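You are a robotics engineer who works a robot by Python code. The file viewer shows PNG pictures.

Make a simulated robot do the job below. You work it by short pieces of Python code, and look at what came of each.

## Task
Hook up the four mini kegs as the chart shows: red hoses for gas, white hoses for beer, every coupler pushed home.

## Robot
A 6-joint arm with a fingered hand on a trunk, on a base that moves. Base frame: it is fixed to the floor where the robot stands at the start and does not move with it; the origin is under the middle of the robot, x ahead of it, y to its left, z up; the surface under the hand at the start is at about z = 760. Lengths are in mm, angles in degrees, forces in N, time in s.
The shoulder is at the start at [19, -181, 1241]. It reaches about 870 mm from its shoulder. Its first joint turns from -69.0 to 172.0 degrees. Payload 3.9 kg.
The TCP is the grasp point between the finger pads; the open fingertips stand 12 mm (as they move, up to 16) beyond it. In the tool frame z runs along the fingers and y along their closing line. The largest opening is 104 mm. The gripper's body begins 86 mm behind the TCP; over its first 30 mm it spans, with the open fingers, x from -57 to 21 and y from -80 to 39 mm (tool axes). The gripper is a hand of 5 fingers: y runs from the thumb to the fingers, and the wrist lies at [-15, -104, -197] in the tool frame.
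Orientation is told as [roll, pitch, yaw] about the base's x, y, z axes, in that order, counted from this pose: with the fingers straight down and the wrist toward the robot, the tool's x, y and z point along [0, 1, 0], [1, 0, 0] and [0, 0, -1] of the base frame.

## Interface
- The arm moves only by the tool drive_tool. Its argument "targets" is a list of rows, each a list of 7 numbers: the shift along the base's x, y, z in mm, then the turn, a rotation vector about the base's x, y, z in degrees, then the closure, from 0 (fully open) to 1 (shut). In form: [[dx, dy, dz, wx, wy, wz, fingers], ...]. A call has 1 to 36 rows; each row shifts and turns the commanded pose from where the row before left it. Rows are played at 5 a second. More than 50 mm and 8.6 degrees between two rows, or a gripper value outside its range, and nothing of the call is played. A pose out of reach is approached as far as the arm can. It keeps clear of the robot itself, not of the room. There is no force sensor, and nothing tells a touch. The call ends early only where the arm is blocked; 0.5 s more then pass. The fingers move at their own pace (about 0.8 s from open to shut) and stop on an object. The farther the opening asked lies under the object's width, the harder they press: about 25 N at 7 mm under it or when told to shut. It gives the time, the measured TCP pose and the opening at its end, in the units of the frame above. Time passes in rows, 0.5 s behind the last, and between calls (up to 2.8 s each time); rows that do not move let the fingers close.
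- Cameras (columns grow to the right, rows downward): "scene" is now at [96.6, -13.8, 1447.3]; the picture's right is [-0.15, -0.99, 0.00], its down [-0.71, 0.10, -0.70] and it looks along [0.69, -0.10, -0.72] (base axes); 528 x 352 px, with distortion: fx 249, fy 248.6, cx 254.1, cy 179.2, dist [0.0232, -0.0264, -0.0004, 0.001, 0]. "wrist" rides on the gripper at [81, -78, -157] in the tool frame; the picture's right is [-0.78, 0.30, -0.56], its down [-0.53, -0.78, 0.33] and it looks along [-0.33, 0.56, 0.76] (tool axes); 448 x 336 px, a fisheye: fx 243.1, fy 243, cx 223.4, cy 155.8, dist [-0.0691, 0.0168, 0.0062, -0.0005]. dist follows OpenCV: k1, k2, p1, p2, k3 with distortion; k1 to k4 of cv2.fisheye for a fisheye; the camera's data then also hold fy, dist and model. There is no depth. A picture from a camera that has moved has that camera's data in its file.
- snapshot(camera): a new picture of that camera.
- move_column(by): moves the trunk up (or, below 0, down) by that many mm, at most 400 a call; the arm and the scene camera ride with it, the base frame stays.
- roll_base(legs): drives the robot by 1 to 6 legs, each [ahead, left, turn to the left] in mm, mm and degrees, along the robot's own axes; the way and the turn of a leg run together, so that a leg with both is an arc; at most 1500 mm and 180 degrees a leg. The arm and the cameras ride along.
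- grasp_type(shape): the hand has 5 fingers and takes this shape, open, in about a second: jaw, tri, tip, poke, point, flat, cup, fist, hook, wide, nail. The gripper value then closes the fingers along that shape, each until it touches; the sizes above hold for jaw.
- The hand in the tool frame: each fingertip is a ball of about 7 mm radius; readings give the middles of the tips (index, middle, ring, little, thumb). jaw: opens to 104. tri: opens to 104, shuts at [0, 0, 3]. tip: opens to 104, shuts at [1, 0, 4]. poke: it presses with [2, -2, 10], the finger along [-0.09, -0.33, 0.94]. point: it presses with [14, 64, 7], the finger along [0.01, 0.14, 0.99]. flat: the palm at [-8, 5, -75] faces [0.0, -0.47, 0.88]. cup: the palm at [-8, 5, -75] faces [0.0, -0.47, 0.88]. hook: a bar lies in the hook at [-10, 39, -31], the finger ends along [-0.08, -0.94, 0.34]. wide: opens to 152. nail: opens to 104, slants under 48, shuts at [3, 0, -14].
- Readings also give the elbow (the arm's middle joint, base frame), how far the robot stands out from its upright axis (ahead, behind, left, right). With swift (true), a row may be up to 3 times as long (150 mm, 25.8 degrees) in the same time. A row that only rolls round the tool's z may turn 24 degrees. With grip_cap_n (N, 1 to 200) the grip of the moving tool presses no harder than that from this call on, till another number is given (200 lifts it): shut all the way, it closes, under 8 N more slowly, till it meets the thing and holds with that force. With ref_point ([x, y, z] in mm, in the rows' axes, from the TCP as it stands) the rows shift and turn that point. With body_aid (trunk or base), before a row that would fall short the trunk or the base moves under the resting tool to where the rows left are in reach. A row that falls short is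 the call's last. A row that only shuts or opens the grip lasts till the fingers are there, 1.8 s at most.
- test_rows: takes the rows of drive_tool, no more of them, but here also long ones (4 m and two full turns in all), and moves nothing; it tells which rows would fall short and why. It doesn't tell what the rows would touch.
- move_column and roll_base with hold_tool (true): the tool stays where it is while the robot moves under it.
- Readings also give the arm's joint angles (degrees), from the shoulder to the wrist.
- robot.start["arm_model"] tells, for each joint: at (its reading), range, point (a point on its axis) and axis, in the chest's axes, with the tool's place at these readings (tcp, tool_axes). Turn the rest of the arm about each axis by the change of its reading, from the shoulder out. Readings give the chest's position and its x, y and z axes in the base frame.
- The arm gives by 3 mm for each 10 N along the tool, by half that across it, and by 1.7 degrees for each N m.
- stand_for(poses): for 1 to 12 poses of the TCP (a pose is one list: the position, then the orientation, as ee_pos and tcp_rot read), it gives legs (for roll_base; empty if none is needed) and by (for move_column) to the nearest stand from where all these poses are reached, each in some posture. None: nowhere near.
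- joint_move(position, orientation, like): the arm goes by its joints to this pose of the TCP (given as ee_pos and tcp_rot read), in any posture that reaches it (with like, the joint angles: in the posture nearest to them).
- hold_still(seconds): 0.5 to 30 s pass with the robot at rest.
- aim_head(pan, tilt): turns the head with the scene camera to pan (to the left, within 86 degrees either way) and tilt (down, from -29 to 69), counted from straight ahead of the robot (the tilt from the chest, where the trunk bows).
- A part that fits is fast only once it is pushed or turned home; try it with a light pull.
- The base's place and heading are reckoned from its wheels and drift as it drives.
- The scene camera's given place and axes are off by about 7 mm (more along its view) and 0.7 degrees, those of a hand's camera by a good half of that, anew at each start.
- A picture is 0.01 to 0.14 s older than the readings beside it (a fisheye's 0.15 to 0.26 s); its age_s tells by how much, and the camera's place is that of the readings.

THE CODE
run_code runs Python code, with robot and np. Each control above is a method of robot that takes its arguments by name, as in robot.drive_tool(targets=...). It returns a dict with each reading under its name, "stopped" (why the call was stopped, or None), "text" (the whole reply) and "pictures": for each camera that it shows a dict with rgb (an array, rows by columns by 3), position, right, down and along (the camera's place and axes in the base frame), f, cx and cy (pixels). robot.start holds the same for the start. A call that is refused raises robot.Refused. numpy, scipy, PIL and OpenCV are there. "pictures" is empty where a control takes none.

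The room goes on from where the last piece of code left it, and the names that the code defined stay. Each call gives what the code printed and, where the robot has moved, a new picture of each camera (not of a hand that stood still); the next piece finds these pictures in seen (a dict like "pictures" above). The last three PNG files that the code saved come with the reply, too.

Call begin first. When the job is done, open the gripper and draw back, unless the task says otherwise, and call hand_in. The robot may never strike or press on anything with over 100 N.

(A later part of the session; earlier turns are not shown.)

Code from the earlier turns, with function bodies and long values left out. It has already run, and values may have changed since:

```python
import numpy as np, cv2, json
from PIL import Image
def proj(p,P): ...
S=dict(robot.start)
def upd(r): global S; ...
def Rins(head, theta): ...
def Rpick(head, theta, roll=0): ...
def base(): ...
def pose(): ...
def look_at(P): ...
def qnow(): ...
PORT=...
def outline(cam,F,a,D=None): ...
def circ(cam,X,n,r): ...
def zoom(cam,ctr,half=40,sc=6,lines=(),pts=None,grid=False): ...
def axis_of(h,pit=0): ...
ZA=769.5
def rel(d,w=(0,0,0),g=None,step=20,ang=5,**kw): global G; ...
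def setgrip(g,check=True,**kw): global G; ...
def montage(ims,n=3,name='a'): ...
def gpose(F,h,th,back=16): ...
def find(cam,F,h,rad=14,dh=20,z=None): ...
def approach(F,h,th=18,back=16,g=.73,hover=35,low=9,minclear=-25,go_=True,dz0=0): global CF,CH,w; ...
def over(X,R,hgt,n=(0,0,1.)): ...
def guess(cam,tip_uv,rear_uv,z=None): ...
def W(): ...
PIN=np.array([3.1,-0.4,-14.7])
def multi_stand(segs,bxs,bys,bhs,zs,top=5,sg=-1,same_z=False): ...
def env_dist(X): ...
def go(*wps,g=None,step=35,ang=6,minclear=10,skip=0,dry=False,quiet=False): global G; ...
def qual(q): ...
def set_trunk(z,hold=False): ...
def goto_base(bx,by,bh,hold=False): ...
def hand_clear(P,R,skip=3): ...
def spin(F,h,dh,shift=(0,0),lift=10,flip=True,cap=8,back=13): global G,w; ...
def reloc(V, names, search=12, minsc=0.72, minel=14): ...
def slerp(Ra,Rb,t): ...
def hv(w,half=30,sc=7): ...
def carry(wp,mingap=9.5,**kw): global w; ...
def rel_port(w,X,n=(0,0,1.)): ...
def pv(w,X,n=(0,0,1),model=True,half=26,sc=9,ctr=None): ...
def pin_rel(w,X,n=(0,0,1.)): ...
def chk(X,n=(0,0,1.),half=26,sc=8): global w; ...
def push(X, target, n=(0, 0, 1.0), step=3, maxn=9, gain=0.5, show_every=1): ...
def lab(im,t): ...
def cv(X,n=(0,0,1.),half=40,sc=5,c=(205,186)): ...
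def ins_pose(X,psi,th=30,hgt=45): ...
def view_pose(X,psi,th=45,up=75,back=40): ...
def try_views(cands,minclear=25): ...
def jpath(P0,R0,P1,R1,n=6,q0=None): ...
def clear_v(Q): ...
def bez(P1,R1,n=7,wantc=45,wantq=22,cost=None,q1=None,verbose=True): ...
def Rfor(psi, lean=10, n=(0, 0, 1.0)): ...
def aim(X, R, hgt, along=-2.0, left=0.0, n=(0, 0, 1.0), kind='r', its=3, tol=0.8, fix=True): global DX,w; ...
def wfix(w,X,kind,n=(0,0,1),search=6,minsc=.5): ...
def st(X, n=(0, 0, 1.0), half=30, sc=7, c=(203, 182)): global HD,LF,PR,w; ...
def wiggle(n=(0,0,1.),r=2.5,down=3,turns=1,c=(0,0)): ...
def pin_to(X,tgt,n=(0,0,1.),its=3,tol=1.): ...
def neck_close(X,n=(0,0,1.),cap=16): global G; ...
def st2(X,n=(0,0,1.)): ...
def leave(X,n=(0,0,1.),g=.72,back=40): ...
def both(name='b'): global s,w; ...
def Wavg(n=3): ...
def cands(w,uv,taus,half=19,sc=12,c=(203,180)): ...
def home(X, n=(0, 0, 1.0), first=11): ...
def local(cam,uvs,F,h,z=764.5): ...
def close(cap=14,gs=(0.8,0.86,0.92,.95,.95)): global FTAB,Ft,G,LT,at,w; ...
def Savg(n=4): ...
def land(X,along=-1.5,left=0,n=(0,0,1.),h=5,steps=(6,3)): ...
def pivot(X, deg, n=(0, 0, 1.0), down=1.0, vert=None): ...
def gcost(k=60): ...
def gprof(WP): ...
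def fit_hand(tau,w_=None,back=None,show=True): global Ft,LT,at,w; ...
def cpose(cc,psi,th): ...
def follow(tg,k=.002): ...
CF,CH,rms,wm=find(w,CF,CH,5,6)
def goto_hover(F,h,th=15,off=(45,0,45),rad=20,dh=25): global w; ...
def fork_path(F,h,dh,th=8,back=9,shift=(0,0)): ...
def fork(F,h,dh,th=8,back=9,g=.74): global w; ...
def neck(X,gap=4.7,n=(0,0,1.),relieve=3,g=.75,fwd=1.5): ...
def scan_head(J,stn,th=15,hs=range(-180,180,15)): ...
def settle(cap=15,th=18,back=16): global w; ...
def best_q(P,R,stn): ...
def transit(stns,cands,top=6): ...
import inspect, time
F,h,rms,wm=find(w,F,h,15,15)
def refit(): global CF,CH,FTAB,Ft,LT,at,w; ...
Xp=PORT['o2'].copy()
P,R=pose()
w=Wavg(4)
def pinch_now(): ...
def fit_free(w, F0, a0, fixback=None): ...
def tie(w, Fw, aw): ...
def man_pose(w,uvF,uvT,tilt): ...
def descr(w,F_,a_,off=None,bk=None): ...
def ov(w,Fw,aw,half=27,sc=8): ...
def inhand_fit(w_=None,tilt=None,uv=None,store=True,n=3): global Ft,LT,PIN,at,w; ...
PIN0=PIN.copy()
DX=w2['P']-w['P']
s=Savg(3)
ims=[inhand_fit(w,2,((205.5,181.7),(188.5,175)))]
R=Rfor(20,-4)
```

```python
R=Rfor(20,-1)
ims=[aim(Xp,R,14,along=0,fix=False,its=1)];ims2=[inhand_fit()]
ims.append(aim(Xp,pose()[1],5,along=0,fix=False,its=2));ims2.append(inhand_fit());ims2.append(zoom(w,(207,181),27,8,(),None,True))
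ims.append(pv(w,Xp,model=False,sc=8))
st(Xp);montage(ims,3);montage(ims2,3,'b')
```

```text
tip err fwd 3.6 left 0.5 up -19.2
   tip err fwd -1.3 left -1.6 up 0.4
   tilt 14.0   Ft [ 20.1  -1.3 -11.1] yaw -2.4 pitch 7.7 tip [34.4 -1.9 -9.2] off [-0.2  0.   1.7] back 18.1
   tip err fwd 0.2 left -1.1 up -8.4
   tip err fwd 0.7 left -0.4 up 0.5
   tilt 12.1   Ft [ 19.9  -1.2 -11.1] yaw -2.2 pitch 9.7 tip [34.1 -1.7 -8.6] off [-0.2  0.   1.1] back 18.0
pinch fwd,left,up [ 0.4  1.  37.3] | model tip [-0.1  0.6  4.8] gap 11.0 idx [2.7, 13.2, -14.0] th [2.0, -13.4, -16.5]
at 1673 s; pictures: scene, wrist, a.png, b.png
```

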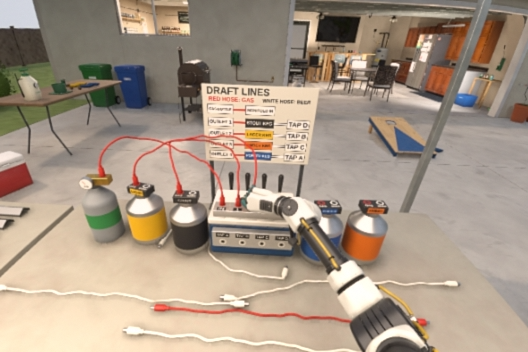

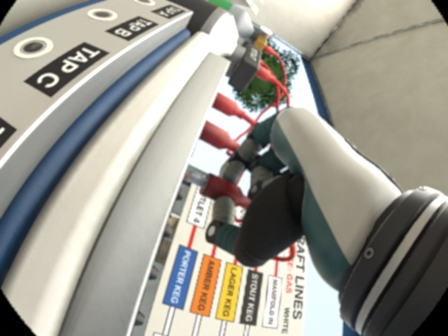

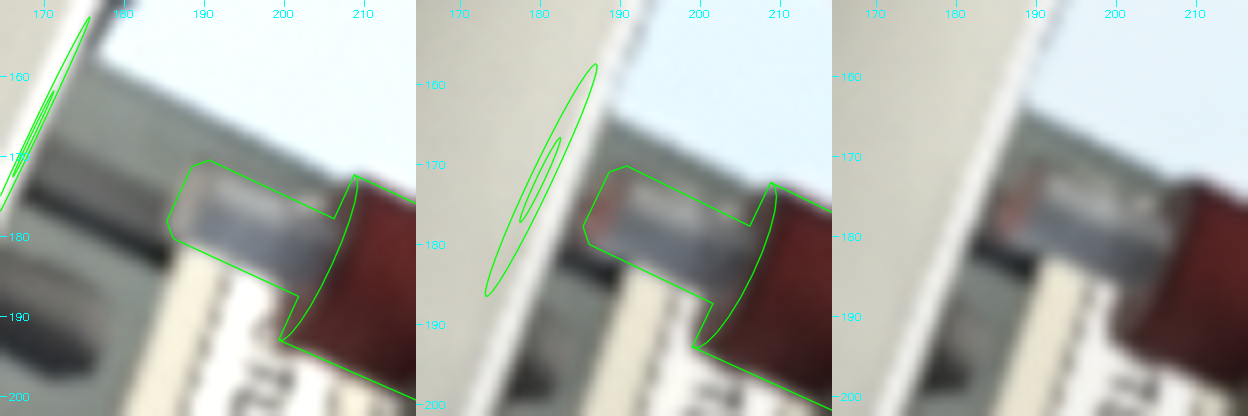

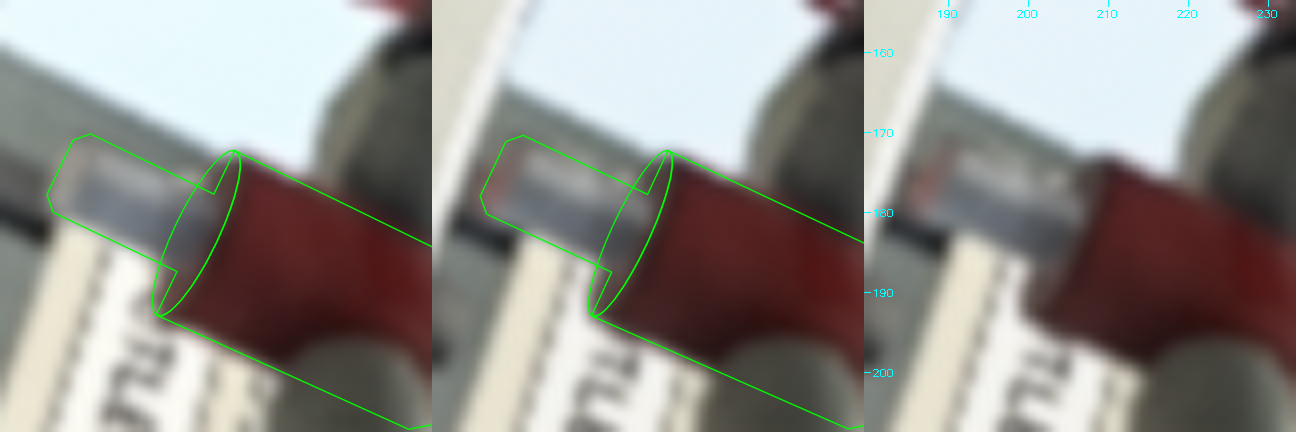

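```python
rel(-LF*0.5-np.array([0,0,5.]),step=3);ims=[st(Xp)]
rel([0,0,-3],step=3);ims.append(st(Xp))
rel([0,0,-3],step=3);ims.append(st(Xp))
montage(ims,3)
```

```text
pinch fwd,left,up [ 0.9 -0.5 33. ] | model tip [ 0.4 -1.   0.5] gap 11.0 idx [2.7, 13.2, -14.0] th [2.0, -13.4, -16.5]
pinch fwd,left,up [ 1.4  1.  30.6] | model tip [ 0.9  0.5 -1.9] gap 11.0 idx [2.7, 13.2, -14.0] th [2.0, -13.4, -16.5]
pinch fwd,left,up [ 1.2 -0.3 27.9] | model tip [ 0.7 -0.8 -4.5] gap 11.1 idx [2.7, 13.2, -14.0] th [2.0, -13.4, -16.5]
at 1678 s; pictures: scene, wrist, a.png
```

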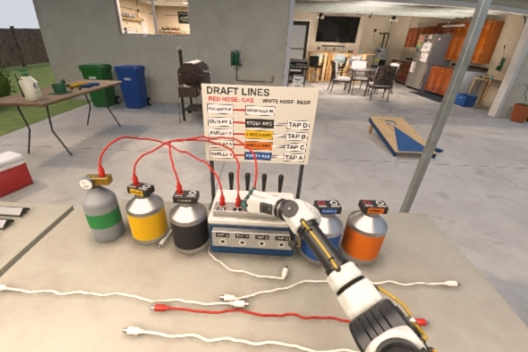

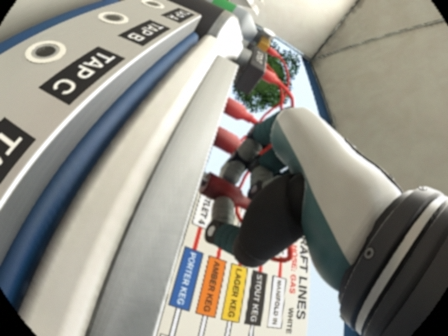

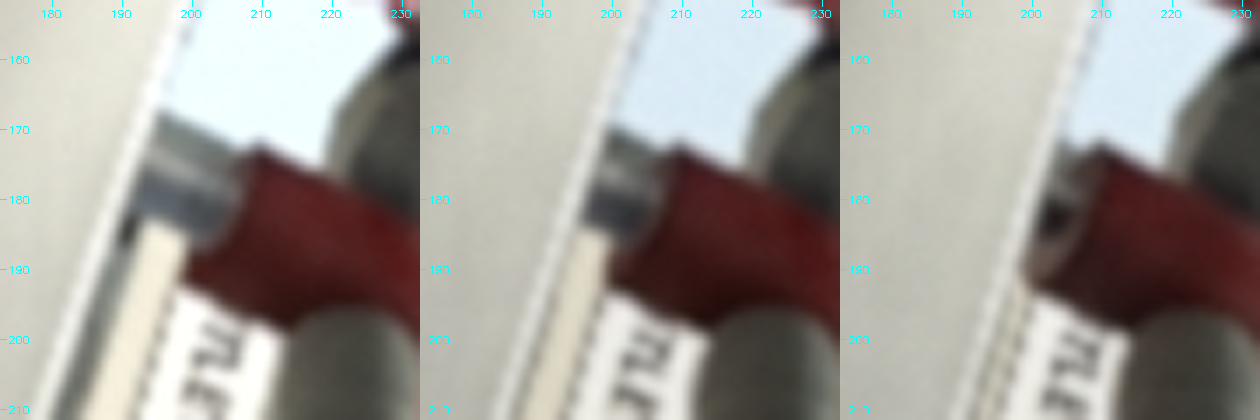

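```python
ims=[]
for i in range(3):
    rel([0,0,-3],step=3);ims.append(st2(Xp))
s=Savg(3);montage(ims,3);montage([zoom(s,proj(s,Xp)[0],30,12)],1,'b')
```

```text
pinch fwd,left,up [ 0.3  0.5 26.6] | model tip [-0.2 -0.  -5.9] gap 11.1 idx [2.7, 13.2, -14.0] th [2.0, -13.4, -16.5]
pinch fwd,left,up [ 0.9  0.5 24.5] | model tip [ 0.5  0.  -7.9] gap 11.1 idx [2.7, 13.2, -14.0] th [1.7, -13.0, -15.4]
pinch fwd,left,up [ 0.2  0.3 22.8] | model tip [-0.2 -0.2 -9.7] gap 11.1 idx [2.7, 13.2, -14.0] th [1.7, -13.0, -15.4]
at 1681 s; pictures: scene, wrist, a.png, b.png
```

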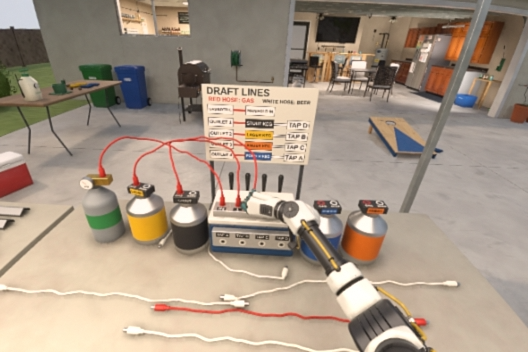

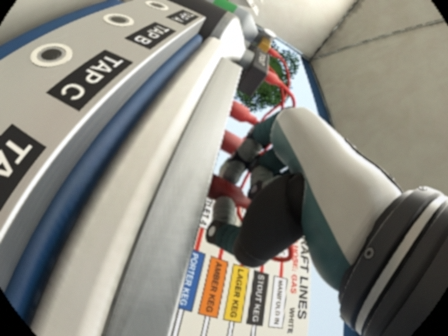

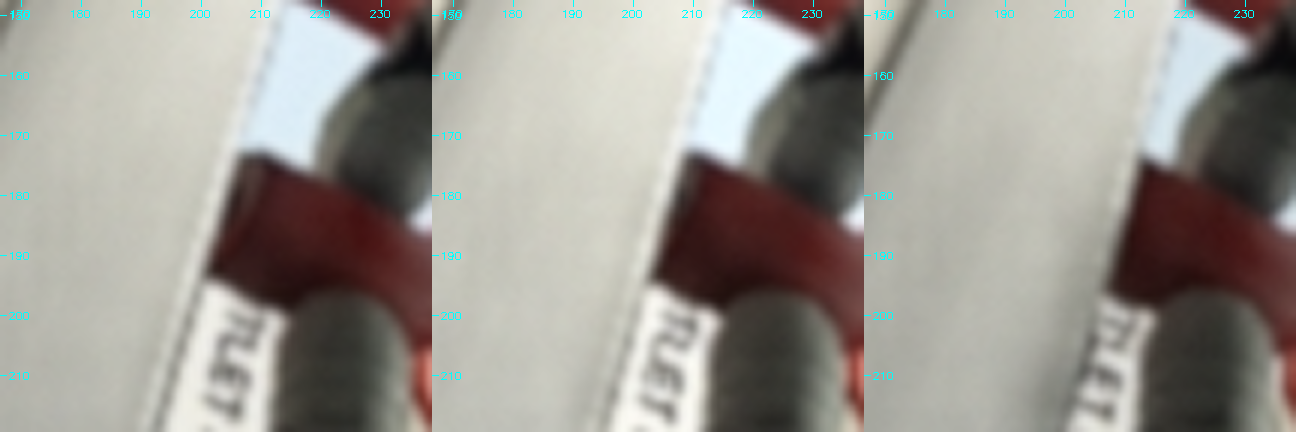

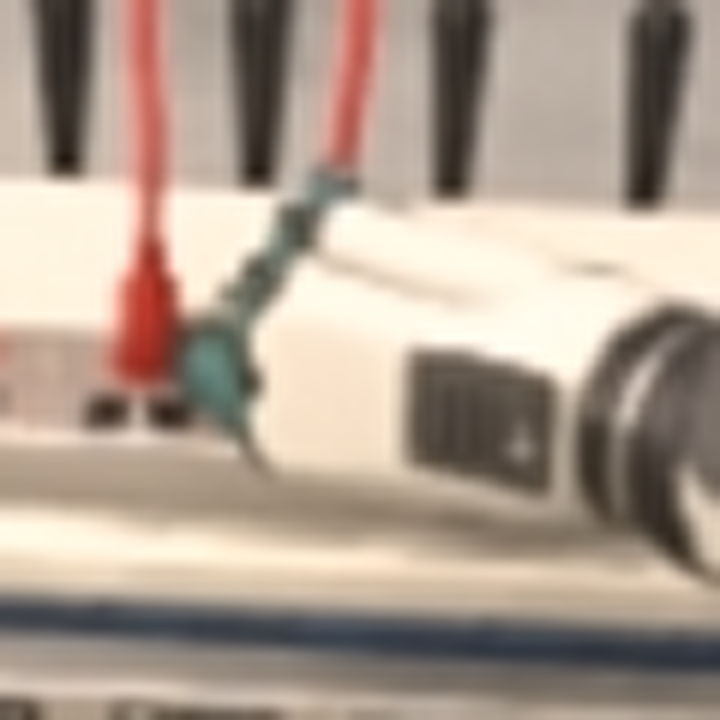

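```python
def neck2(X,psi,th=23,gap=4.7,g=.75,fwd=1.5):
    global PIN
    PIN=PIN0.copy();rel([0,0,3],step=5);setgrip(g)
    P,R=pose();pn=P+R@PIN+[0,0,10];go(cpose(pn,psi,th),step=8,ang=4,minclear=-40,quiet=True)
    return [pin_to(X,(fwd,0,gap+32.5),tol=1.3)]
ims=neck2(Xp,20);ims.append(zoom(w,proj(w,Xp+[0,0,15])[0],36,6,[circ(w,Xp,(0,0,1),11.5),circ(w,Xp,(0,0,1),8.3)]));montage(ims,2)
```

```text
pinch fwd,left,up [-0.2  1.5 29.9] | model tip [-6.6  0.2 -1.1] gap 25.9 idx [2.0, 19.8, -14.1] th [1.9, -20.9, -15.2]
pinch fwd,left,up [ 1.4 -1.2 38.6] | model tip [-5.  -2.5  7.6] gap 25.9 idx [2.0, 19.8, -14.1] th [1.9, -20.9, -15.2]
pinch fwd,left,up [ 1.5  0.5 36.6] | model tip [-4.9 -0.8  5.6] gap 25.9 idx [2.0, 19.8, -14.1] th [1.9, -20.9, -15.2]
at 1687 s; pictures: scene, wrist, a.png
```

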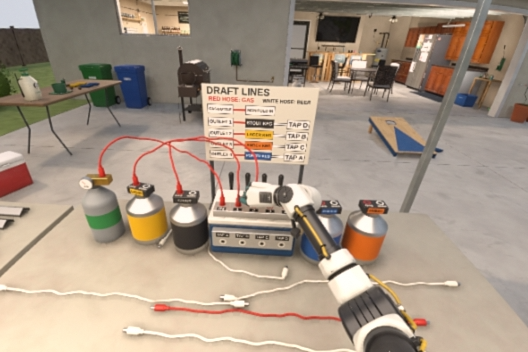

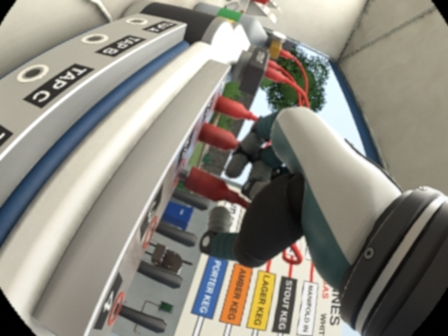

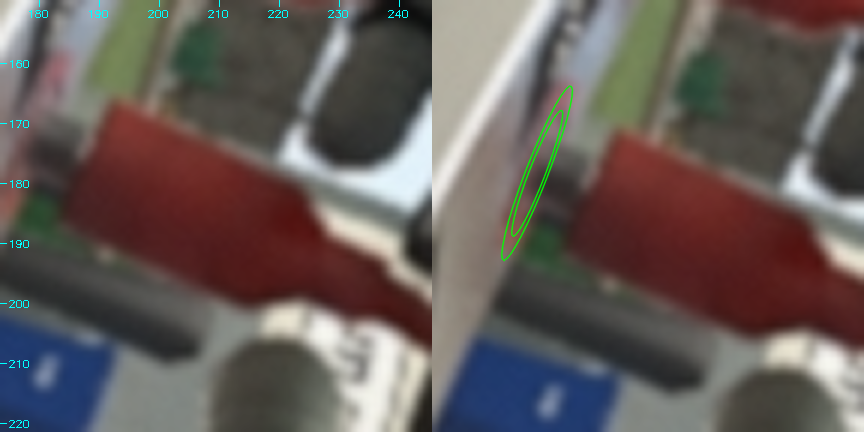

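```python
ims=[pin_to(Xp,(1.5,0,38.5),tol=1.2)];ims.append(neck_close(Xp,cap=13))
if 6.5<S['finger_gap']<12: ims+=home(Xp,first=12)
montage(ims,4)
```

```text
pinch fwd,left,up [ 1.5  0.5 36.6] | model tip [-4.9 -0.8  5.7] gap 25.9 idx [2.0, 19.8, -14.1] th [1.9, -20.9, -15.2]
pinch fwd,left,up [ 1.9 -0.2 38.3] | model tip [-4.5 -1.4  7.3] gap 25.9 idx [2.0, 19.8, -14.1] th [1.9, -20.9, -15.2]
pinch fwd,left,up [ 1.7 -0.2 40. ] | model tip [-4.7 -1.4  9. ] gap 9.2 idx [4.1, 11.7, -12.6] th [3.2, -14.7, -14.4]
pinch fwd,left,up [ 2.1  0.2 34.8] | model tip [-4.1 -1.   3.8] gap 9.6 idx [3.0, 11.9, -13.5] th [0.9, -13.9, -15.1]
pinch fwd,left,up [ 0.1 -0.7 30.7] | model tip [-6.1 -1.9 -0.3] gap 10.3 idx [3.0, 11.9, -13.5] th [2.8, -13.5, -16.1]
at 1696 s; pictures: scene, wrist, a.png
```

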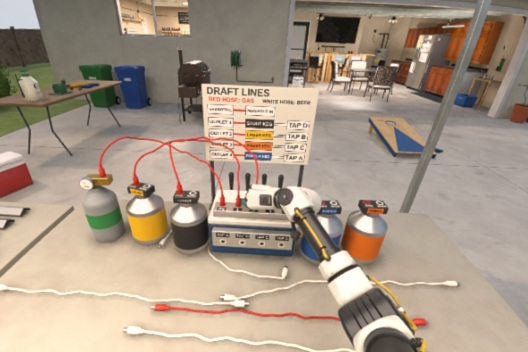

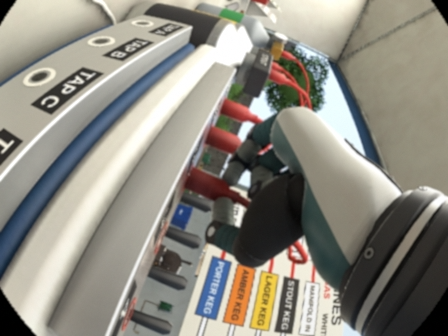

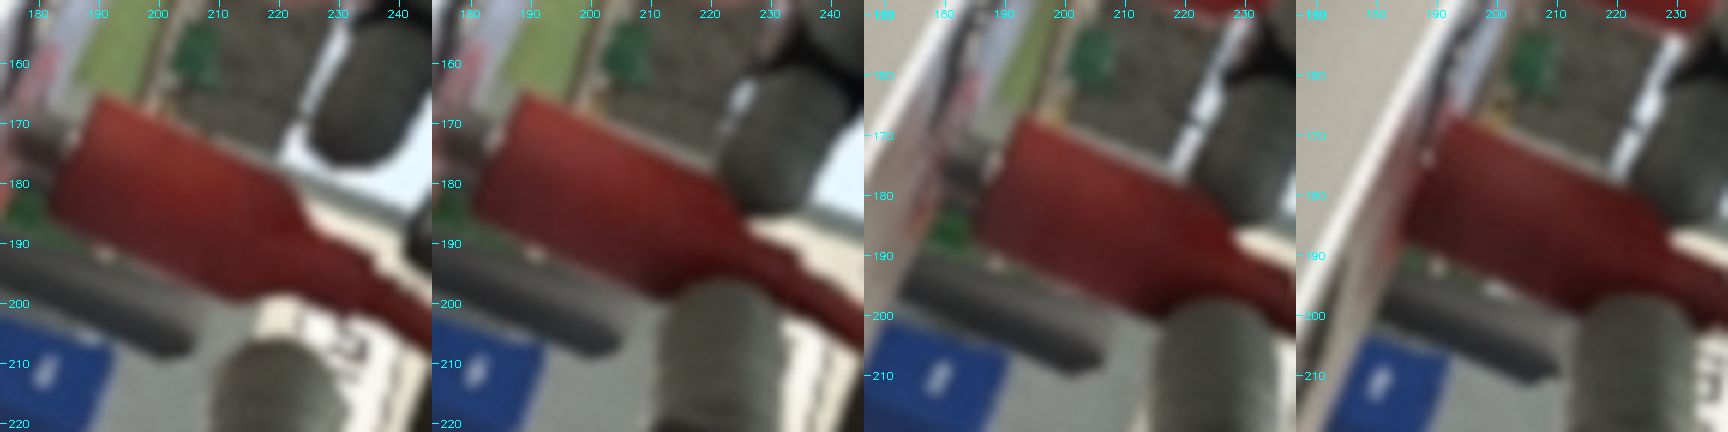

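```python
rel([0,0,-2],step=2);ims=[st2(Xp)];ims.append(leave(Xp));montage(ims,2)
s=Savg(3);montage([zoom(s,(200,175),100,6)],1,'b')
```

```text
pinch fwd,left,up [ 0.  -0.6 29.5] | model tip [-6.2 -1.8 -1.5] gap 10.3 idx [3.0, 11.9, -13.5] th [2.8, -13.5, -16.1]
at 1701 s; pictures: scene, wrist, a.png, b.png
```

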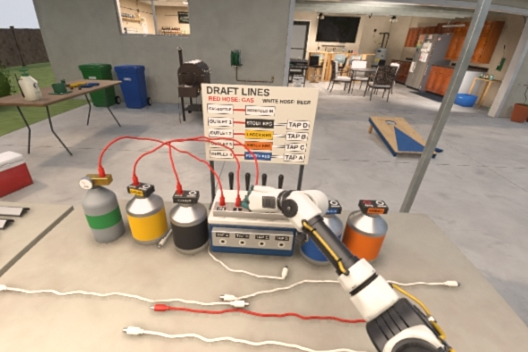

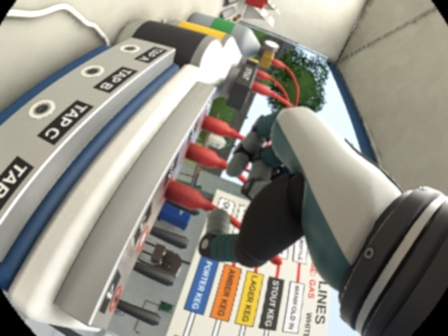

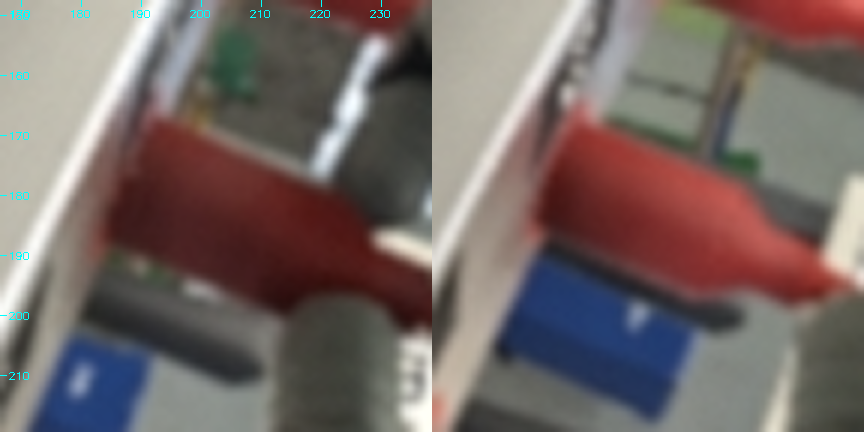

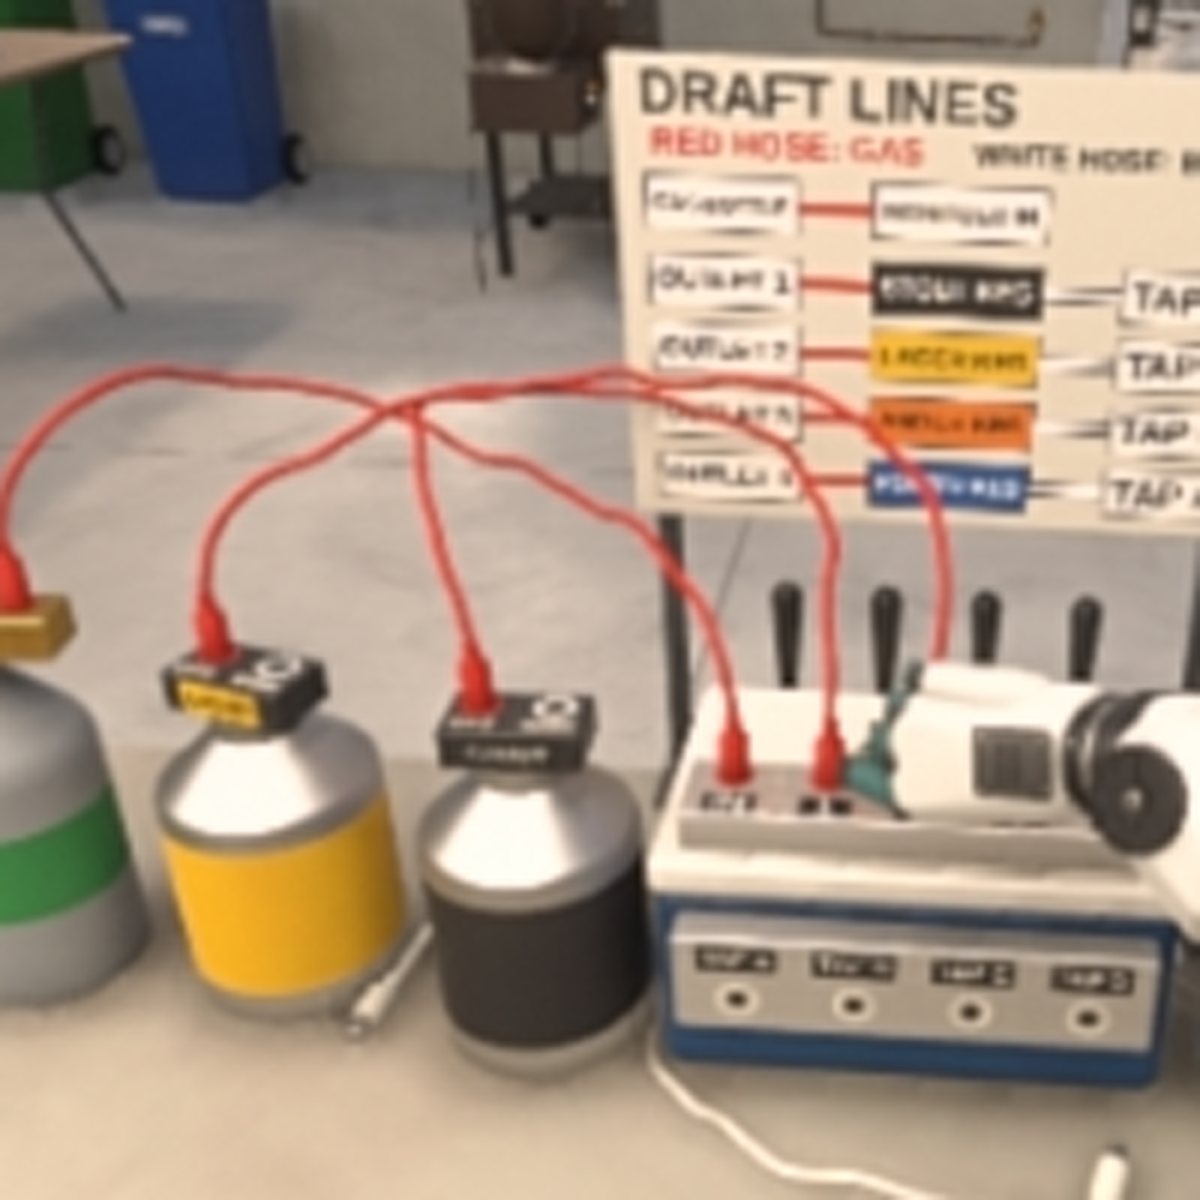

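```python
P,R=pose();go((P-axis_of(20)*110+[0,0,30],R),quiet=True);set_trunk(1338,hold=True)
look_at((640,-600,800));s=Savg(3);SS=s
Image.fromarray(cv2.resize(s['rgb'],None,fx=3,fy=3,interpolation=cv2.INTER_CUBIC)).save('a.png');print(qnow().round(),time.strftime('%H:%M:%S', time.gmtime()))
```

```text
go 4 {'ok': False, 'at': array([ 743., -352., 1020.]), 'q': array([-19.,  83.,   0., 102., -19.,  -0.,  21.]), 'e': np.float64(19.432425825875058)}
Traceback (most recent call last):
  File "code297", line 1, in <module>
    P,R=pose();go((P-axis_of(20)*110+[0,0,30],R),quiet=True);set_trunk(1338,hold=True)
               ~~^^^^^^^^^^^^^^^^^^^^^^^^^^^^^^^^^^^^^^^^^^^
  File "code103", line 20, in go
    assert pc['ok'] and pc['clear'][0]>=minclear,pc
           ^^^^^^^^^^^^^^^^^^^^^^^^^^^^^^^^^^^^^
AssertionError: {'ok': False, 'at': array([ 743., -352., 1020.]), 'q': array([-19.,  83.,   0., 102., -19.,  -0.,  21.]), 'e': np.float64(19.432425825875058)}
at 1701 s; pictures: none, as the robot has not moved
```

```python
def retreat(d=110,up=30,th=45):
    P,R=pose();hd=R[:,2]*[1,1,0];hd/=np.linalg.norm(hd);psi=np.degrees(np.arctan2(hd[1],hd[0]))
    go((P-hd*25+[0,0,5],R),(P-hd*d+[0,0,up],Rins(psi,th)),quiet=True)
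retreat(100,20,45);set_trunk(1338)
look_at((640,-600,800));s=Savg(3);SS=s
Image.fromarray(cv2.resize(s['rgb'],None,fx=3,fy=3,interpolation=cv2.INTER_CUBIC)).save('a.png'); print(qnow().round())
```

```text
trunk 1338.4 None []
[ 15.  62.   0. 105.  73. -56. -67.]
at 1706 s; pictures: scene, wrist, a.png
```

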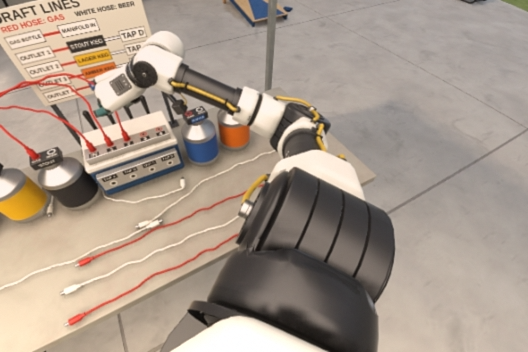

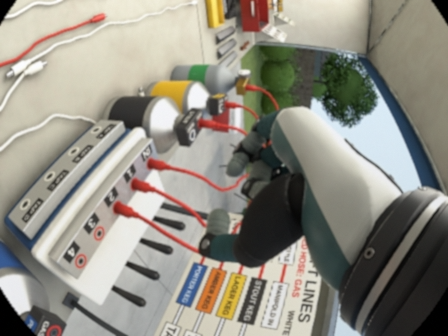

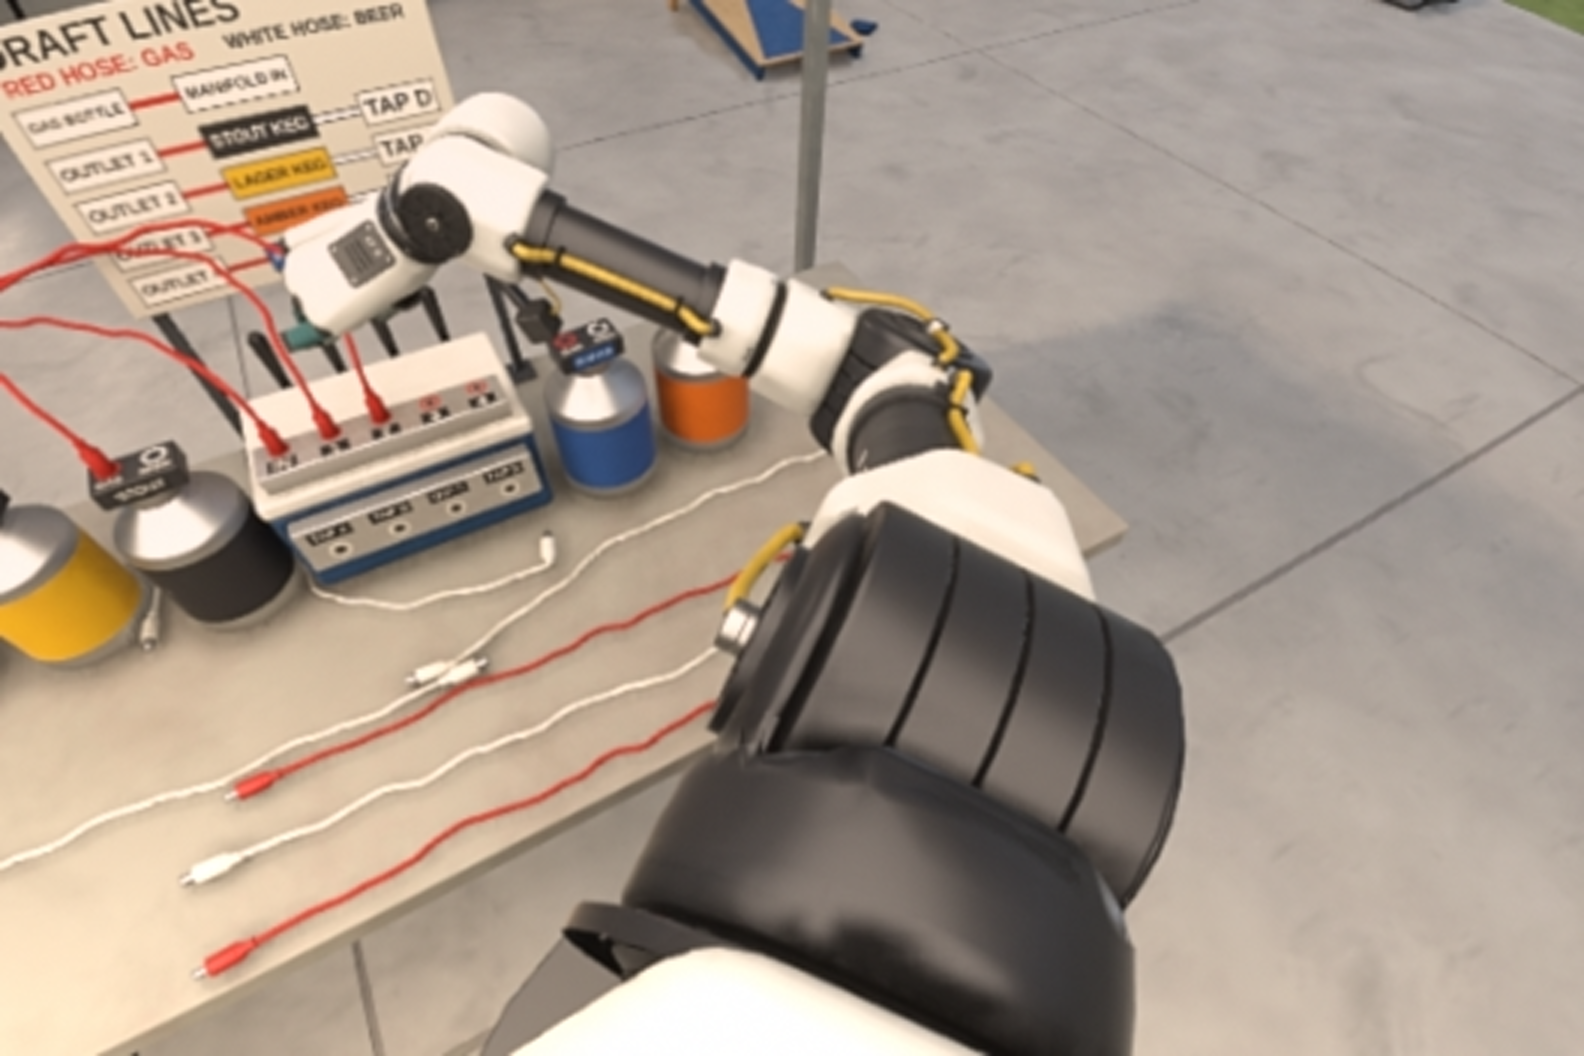

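```python
F2=np.array([652,-828,ZA]);h2=-84
Pg,Rg=gpose(F2,h2,17,16);XA=PORT['amberG']
segs=[[(Pg+[0,0,50],Rg),(Pg,Rg)],[cpose(XA+[-20,0,100],5,20),cpose(XA+[0,0,25],5,15),cpose(XA+[0,0,25],5,28)]]
r=multi_stand(segs,range(40,281,40),range(-1100,-699,50),range(30,91,10),(1220,1280,1340),top=8)
print();r=multi_stand(segs[:1],range(40,321,40),range(-1200,-699,50),range(30,101,10),(1280,1340),top=8)
F5=np.array([505,-795,ZA]);Pg,Rg=gpose(F5,h2,17,16);XP=PORT['porterG']
segs5=[[(Pg+[0,0,50],Rg),(Pg,Rg)],[cpose(XP+[-20,0,100],5,20),cpose(XP+[0,0,25],5,15),cpose(XP+[0,0,25],5,28)]]
print();r=multi_stand(segs5,range(0,281,40),range(-1100,-599,50),range(30,91,10),(1220,1280,1340),top=8)
```

```text
8 (200, -1100, 90) [(8, 1220, [8, 54, 0, 86, 91, -111, -86]), (21, 1340, [-14, 65, 0, 88, -17, -43, 17])]
7 (160, -1000, 80) [(7, 1340, [16, 35, 0, 59, 58, -113, -114]), (19, 1340, [-17, 67, 0, 89, -20, -34, 20])]
7 (200, -1000, 80) [(7, 1340, [9, 34, 0, 72, 62, -113, -106]), (18, 1340, [-21, 68, 0, 97, -21, -41, 22])]
6 (200, -1050, 80) [(6, 1340, [22, 28, 0, 58, 52, -114, -111]), (27, 1280, [0, 58, 0, 99, -6, -48, -8])]
5 (160, -1100, 90) [(5, 1280, [18, 44, 0, 61, 71, -115, -104]), (21, 1340, [-11, 65, 0, 80, -17, -35, 16])]

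27 (200, -1050, 100) [(27, 1340, [-16, 56, 0, 76, 94, -90, -101])]
26 (200, -950, 90) [(26, 1340, [-22, 55, 0, 87, 91, -89, -100])]
25 (240, -850, 80) [(25, 1340, [-29, 53, 0, 101, 84, -89, -98])]
25 (120, -900, 90) [(25, 1340, [-24, 60, 0, 73, 96, -89, -116])]
24 (160, -700, 70) [(24, 1340, [-33, 61, 0, 89, 87, -89, -119])]
24 (120, -800, 80) [(24, 1340, [-26, 60, 0, 78, 91, -91, -119])]
24 (200, -850, 80) [(24, 1340, [-26, 55, 0, 94, 86, -91, -103])]
24 (240, -800, 80) [(24, 1340, [-42, 61, 0, 105, 90, -77, -100])]

23 (200, -950, 90) [(25, 1280, [-24, 52, 0, 118, 86, -89, -71]), (23, 1340, [-14, 62, 0, 94, -18, -49, 15])]
22 (200, -1000, 90) [(22, 1220, [-15, 59, 0, 121, 95, -91, -64]), (31, 1340, [5, 47, 0, 85, -18, -46, -7])]
21 (160, -950, 90) [(26, 1280, [-26, 59, 0, 113, 92, -84, -77]), (21, 1340, [-14, 65, 0, 87, -17, -42, 17])]
20 (120, -950, 90) [(24, 1340, [-18, 47, 0, 95, 82, -94, -90]), (20, 1340, [-10, 64, 0, 78, -16, -34, 15])]
20 (200, -850, 80) [(20, 1280, [-31, 50, 0, 126, 80, -92, -75]), (21, 1340, [-21, 65, 0, 104, -21, -47, 18])]
19 (120, -850, 80) [(21, 1340, [-23, 45, 0, 103, 78, -97, -93]), (19, 1340, [-16, 66, 0, 88, -19, -33, 19])]
19 (120, -1000, 90) [(19, 1280, [-11, 53, 0, 100, 89, -97, -82]), (24, 1280, [10, 59, 0, 78, -4, -40, -12])]
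19 (160, -1000, 90) [(19, 1220, [-17, 67, 0, 116, 101, -86, -71]), (27, 1280, [6, 58, 0, 86, -7, -47, -8])]
at 1706 s; pictures: none, as the robot has not moved
```

```python
FL2,hL2=guess(SS,(228/3,797/3),(275/3,778/3));FL5,hL5=guess(SS,(194/3,975/3),(250/3,947/3));print(FL2,hL2,FL5,hL5)
b=tuple(base())
for nm,(F_,h_) in {'R2':(FL2,hL2),'R5':(FL5,hL5)}.items():
  for z in (1220,1280,1338):
    Pg,Rg=gpose(F_,h_,17,16);r=best_q(Pg,Rg,b+(z,));print(nm,z,round(r[0]),None if r[1] is None else r[1].round())
for z in (1180,1220,1260,1300):
    print(z,[(psi,th,round(best_q(*cpose(PORT['o3']+[0,0,30],psi,th),b+(z,))[0])) for psi in (12,20) for th in (3,10,25)])
```

```text
[569.91752741 -67.35338842 769.5       ] 94.09152591551654 [407.7071736  -41.33704982 769.5       ] 97.12232306278004
R2 1220 13 [ 27. -15.   0.  67. -34. -56.  59.]
R2 1280 15 [ 28. -13.   0.  50. -38. -44.  69.]
R2 1338 2 [ 35. -10.   0.  22. -53. -29.  91.]
R5 1220 -99 None
R5 1280 -99 None
R5 1338 -99 None
1180 [(12, 3, 16), (12, 10, 24), (12, 25, 34), (20, 3, 25), (20, 10, 29), (20, 25, 32)]
1220 [(12, 3, 16), (12, 10, 23), (12, 25, 38), (20, 3, 23), (20, 10, 31), (20, 25, 35)]
1260 [(12, 3, 18), (12, 10, 22), (12, 25, 37), (20, 3, 11), (20, 10, 30), (20, 25, 38)]
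1300 [(12, 3, 6), (12, 10, 23), (12, 25, 35), (20, 3, -99), (20, 10, 17), (20, 25, 38)]
at 1706 s; pictures: none, as the robot has not moved
```

```python
set_trunk(1275);setgrip(.74);PIN=PIN0.copy()
F,h=FL2,hL2
R=Rpick(h,17);WP=bez(F-R@np.array([45,0,45.]),R,n=7,wantc=60)
```

```text
trunk 1273.1 None []
bez clear 45.0 qual 11.0
   [ 737. -316. 1029.] x [-0.81 -0.01 -0.58] z [ 0.57  0.22 -0.8 ] [16, 50, 0, 105, 60, -57, -50] 120.0 [34.]
   [ 726. -283.  996.] x [-0.89  0.23 -0.4 ] z [ 0.44  0.2  -0.87] [18, 38, 0, 103, 47, -59, -34] 102.0 [45.]
   [ 716. -251.  967.] x [-0.87  0.47 -0.18] z [ 0.3   0.19 -0.93] [21, 28, 0, 99, 33, -62, -17] 87.0 [50.]
   [ 701. -220.  936.] x [-0.74  0.67  0.02] z [ 0.16  0.21 -0.96] [23, 18, 0, 94, 20, -64, 0] 70.0 [46.]
   [ 678. -189.  899.] x [-0.53  0.83  0.18] z [ 0.05  0.24 -0.97] [25, 9, 0, 87, 5, -64, 17] 62.0 [37.]
   [ 639. -157.  852.] x [-0.28  0.92  0.26] z [-0.01  0.27 -0.96] [24, -1, 0, 81, -11, -62, 36] 96.0 [27.]
   [ 574. -123.  799.] x [-0.07  0.95  0.29] z [-0.02  0.29 -0.96] [20, -12, 0, 73, -29, -57, 56] 45.0 [11.]
at 1709 s; pictures: scene, wrist
```

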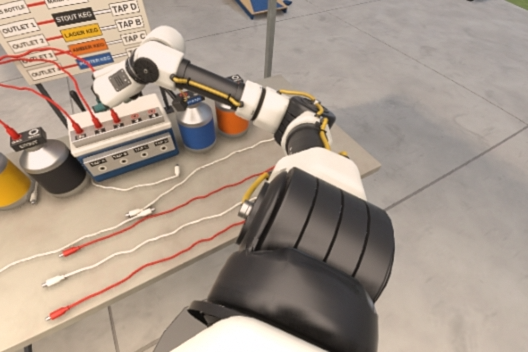

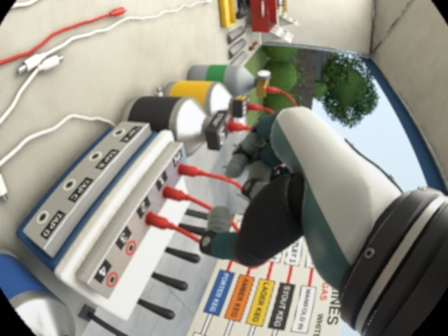

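```python
go(*WP,step=35,ang=7,quiet=True)
w=W();F,h,rms,wm=find(w,F,h,22,20);print(F,h,rms,wm,qnow().round())
montage([zoom(w,proj(w,F)[0],70,5,outline(w,F,axis_of(h)))],1)
```

```text
Traceback (most recent call last):
  File "code302", line 1, in <module>
    go(*WP,step=35,ang=7,quiet=True)
    ~~^^^^^^^^^^^^^^^^^^^^^^^^^^^^^^
  File "code103", line 22, in go
    assert play(rows,test=True)
           ~~~~^^^^^^^^^^^^^^^^
  File "code103", line 7, in play
    t=robot.test_rows(targets=rr)['text'];assert t.startswith('every row'),t
                                                 ~~~~~~~~~~~~^^^^^^^^^^^^^
AssertionError: would fall short: row 21 (row 21: the arm would meet the robot's body; short by 15.0 mm and 2.0 degrees; the last pose is in reach with the trunk moved by 50.0 mm; with body_aid the robot looks for a place from which the rows are in reach)
fingertips at the last pose, as now bent (base frame): [[595.0, -124.0, 813.0], [571.0, -146.0, 841.0], [570.0, -164.0, 844.0], [569.0, -177.0, 847.0], [553.0, -127.0, 814.0]]
at 1709 s; pictures: scene, wrist
```

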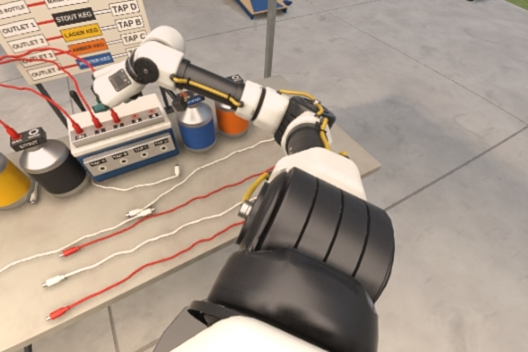

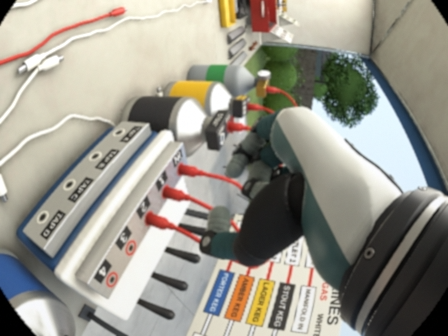

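```python
Pg,Rg=gpose(FL2,hL2,17,16);X3=PORT['o3']
segs=[[(FL2-Rg@np.array([45,0,45.]),Rg),(Pg+[0,0,60],Rg),(Pg,Rg)],[cpose(X3+[-20,0,100],18,15),cpose(X3+[0,0,25],18,8),cpose(X3+[0,0,25],18,28)]]
r=multi_stand(segs,range(40,241,40),range(-560,-199,40),range(20,56,5),(1180,1230,1280),top=8)
```

```text
18 (40, -520, 55) [(18, 1230, [31, -8, 0, 67, -31, -63, 65]), (20, 1280, [18, 51, 0, 83, 65, -25, -97])]
17 (40, -440, 50) [(17, 1280, [22, -8, 0, 71, -28, -56, 60]), (21, 1230, [14, 62, 0, 89, 78, -24, -97])]
15 (40, -560, 55) [(15, 1180, [40, -11, 0, 66, -32, -68, 63]), (23, 1180, [30, 51, 0, 89, 53, -37, -83])]
14 (40, -480, 55) [(20, 1280, [25, -5, 0, 66, -29, -56, 66]), (14, 1230, [7, 67, 0, 91, 68, -16, -82])]
14 (40, -480, 50) [(14, 1230, [28, -11, 0, 72, -30, -63, 59]), (24, 1280, [21, 48, 0, 82, 72, -29, -106])]
13 (40, -520, 50) [(13, 1230, [34, -13, 0, 61, -34, -59, 64]), (27, 1180, [33, 48, 0, 89, 57, -40, -90])]
13 (40, -440, 45) [(13, 1280, [25, -13, 0, 65, -31, -54, 58]), (29, 1230, [27, 49, 0, 86, 72, -36, -104])]
13 (80, -560, 55) [(13, 1230, [34, -14, 0, 61, -38, -61, 70]), (20, 1180, [22, 54, 0, 99, 44, -35, -69])]
at 1709 s; pictures: none, as the robot has not moved
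```

```python
r=multi_stand(segs[:1],[0,45],[-421,-380,-330],range(45,81,5),(1230,1280,1330),top=10)
print();r=multi_stand(segs[1:],[0,45,90,130],[-421,-380,-330],range(30,56,5),(1180,1230,1280),top=10)
```

```text
50 (0, -380, 75) [(50, 1280, [-10, 33, 0, 97, -3, -63, 91])]
49 (0, -330, 70) [(49, 1280, [-13, 33, 0, 100, -3, -61, 88])]
49 (45, -421, 80) [(49, 1280, [-11, 29, 0, 100, -8, -68, 95])]
48 (45, -380, 80) [(48, 1330, [-17, 28, 0, 94, -12, -58, 99])]
48 (0, -421, 75) [(48, 1280, [-1, 27, 0, 91, -6, -64, 85])]
48 (0, -421, 80) [(48, 1280, [-10, 35, 0, 94, -3, -64, 95])]
47 (0, -380, 80) [(47, 1330, [-15, 33, 0, 88, -6, -54, 99])]
47 (45, -330, 75) [(47, 1330, [-20, 27, 0, 97, -12, -56, 96])]
46 (45, -380, 75) [(46, 1280, [-12, 27, 0, 102, -9, -67, 90])]
46 (0, -330, 75) [(46, 1330, [-18, 33, 0, 92, -6, -52, 96])]

43 (90, -421, 30) [(43, 1180, [42, 27, 0, 94, 57, -56, -103])]
42 (130, -421, 30) [(42, 1180, [35, 28, 0, 104, 53, -57, -96])]
42 (90, -380, 30) [(42, 1180, [38, 35, 0, 95, 64, -54, -103])]
41 (45, -421, 30) [(41, 1180, [50, 26, 0, 80, 60, -56, -112])]
41 (45, -380, 30) [(41, 1180, [47, 32, 0, 81, 67, -56, -112])]
41 (45, -421, 35) [(41, 1180, [44, 35, 0, 85, 64, -52, -107])]
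40 (45, -380, 35) [(40, 1180, [40, 42, 0, 86, 72, -50, -108])]
39 (130, -380, 30) [(39, 1180, [31, 38, 0, 106, 61, -52, -94])]
38 (90, -330, 30) [(38, 1180, [34, 45, 0, 96, 76, -49, -104])]
37 (45, -330, 30) [(37, 1180, [44, 40, 0, 82, 77, -54, -114])]
at 1709 s; pictures: none, as the robot has not moved
```

```python
go(*WP[:3],step=35,ang=7,quiet=True)
goto_base(45.6,-421.4,65,hold=True)
F,h,im=goto_hover(FL2,hL2,17,rad=25,dh=20);print(qnow().round())
ims,ok=approach(F,h,18,16,g=.74,hover=30);print(ok)
montage([im]+ims,4)
```

```text
base [45.5, -422.5, 58.2] None ['cut short: leg 1']
bez clear 45.0 qual 23.0
  hover fit [568.8 -73.3 769.5] 97.7 0.24 1.0
[ 12.   1.   0.  85. -22. -63.  64.]
go 2 {'ok': True, 'margin': 23, 'clear': (29, 'table', 2), 'dq': 4, 'q': [17, 0, 0, 77, -22, -57, 63]}
  fit [570.  -74.2 769.5] 97.8 0.18 0.69 [571.1 -85.8 784.4]
  fit [569.7 -73.7 769.5] 97.7 0.21 0.69 [572.7 -88.2 763.2]
  down [569.6 -74.1 769.5] 97.9 0.19 rest [-1.2  0.1 -3.3] [ 0.1  0.3 -0. ]
False
at 1723 s; pictures: scene, wrist, a.png
```

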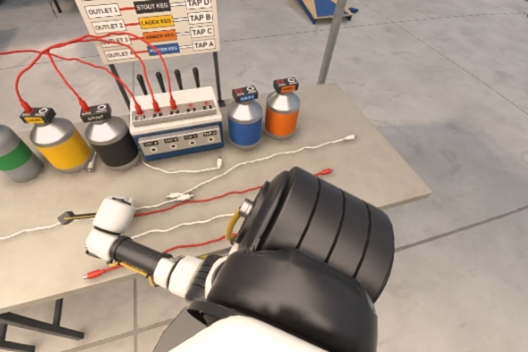

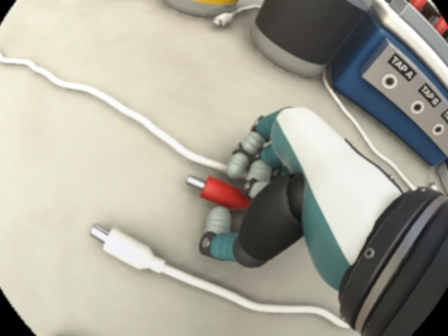

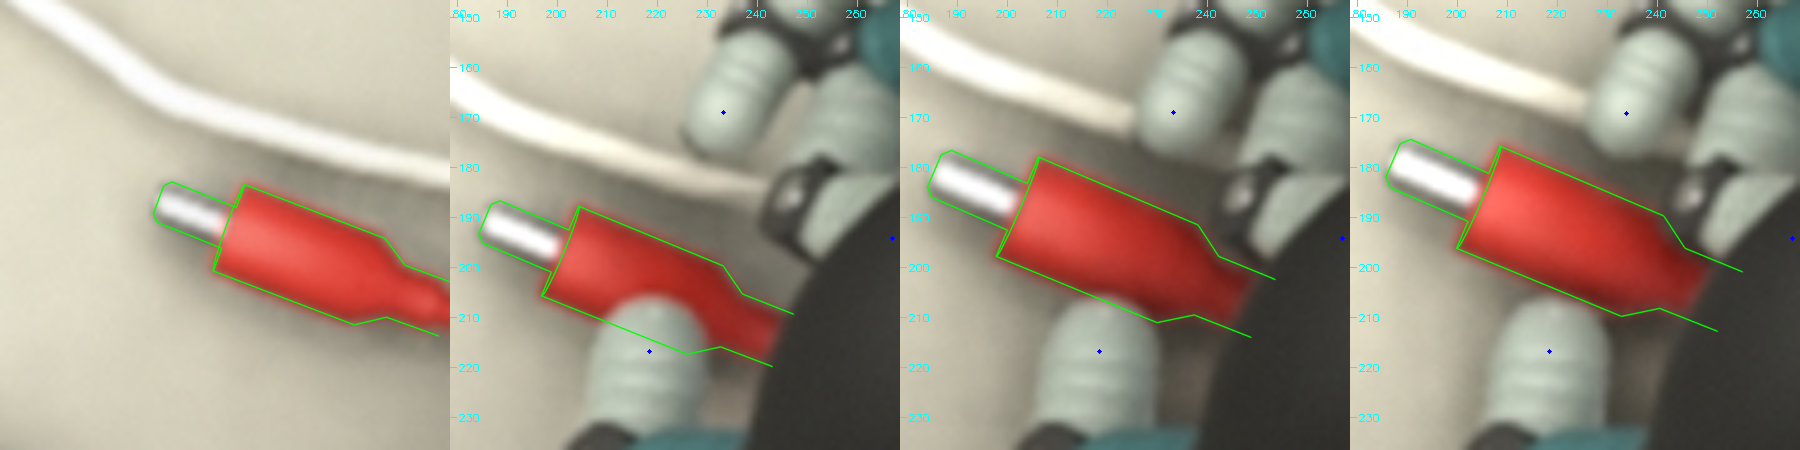

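```python
rel([0,0,12],step=6)
ims,ok=approach(CF,CH,18,16,g=.79,go_=False,low=6);print(ok)
montage(ims,4)
```

```text
fit [569.5 -75.1 769.5] 97.6 0.21 0.62 [571.4 -88.8 766.4]
  fit [569.4 -74.3 769.5] 97.3 0.23 0.62 [571.5 -88.3 758.8]
  down [569.2 -74.7 769.5] 98.1 0.28 rest [-0.4 -0.1 -2.9] [-0.3  0.5  0.7]
False
at 1727 s; pictures: scene, wrist, a.png
```

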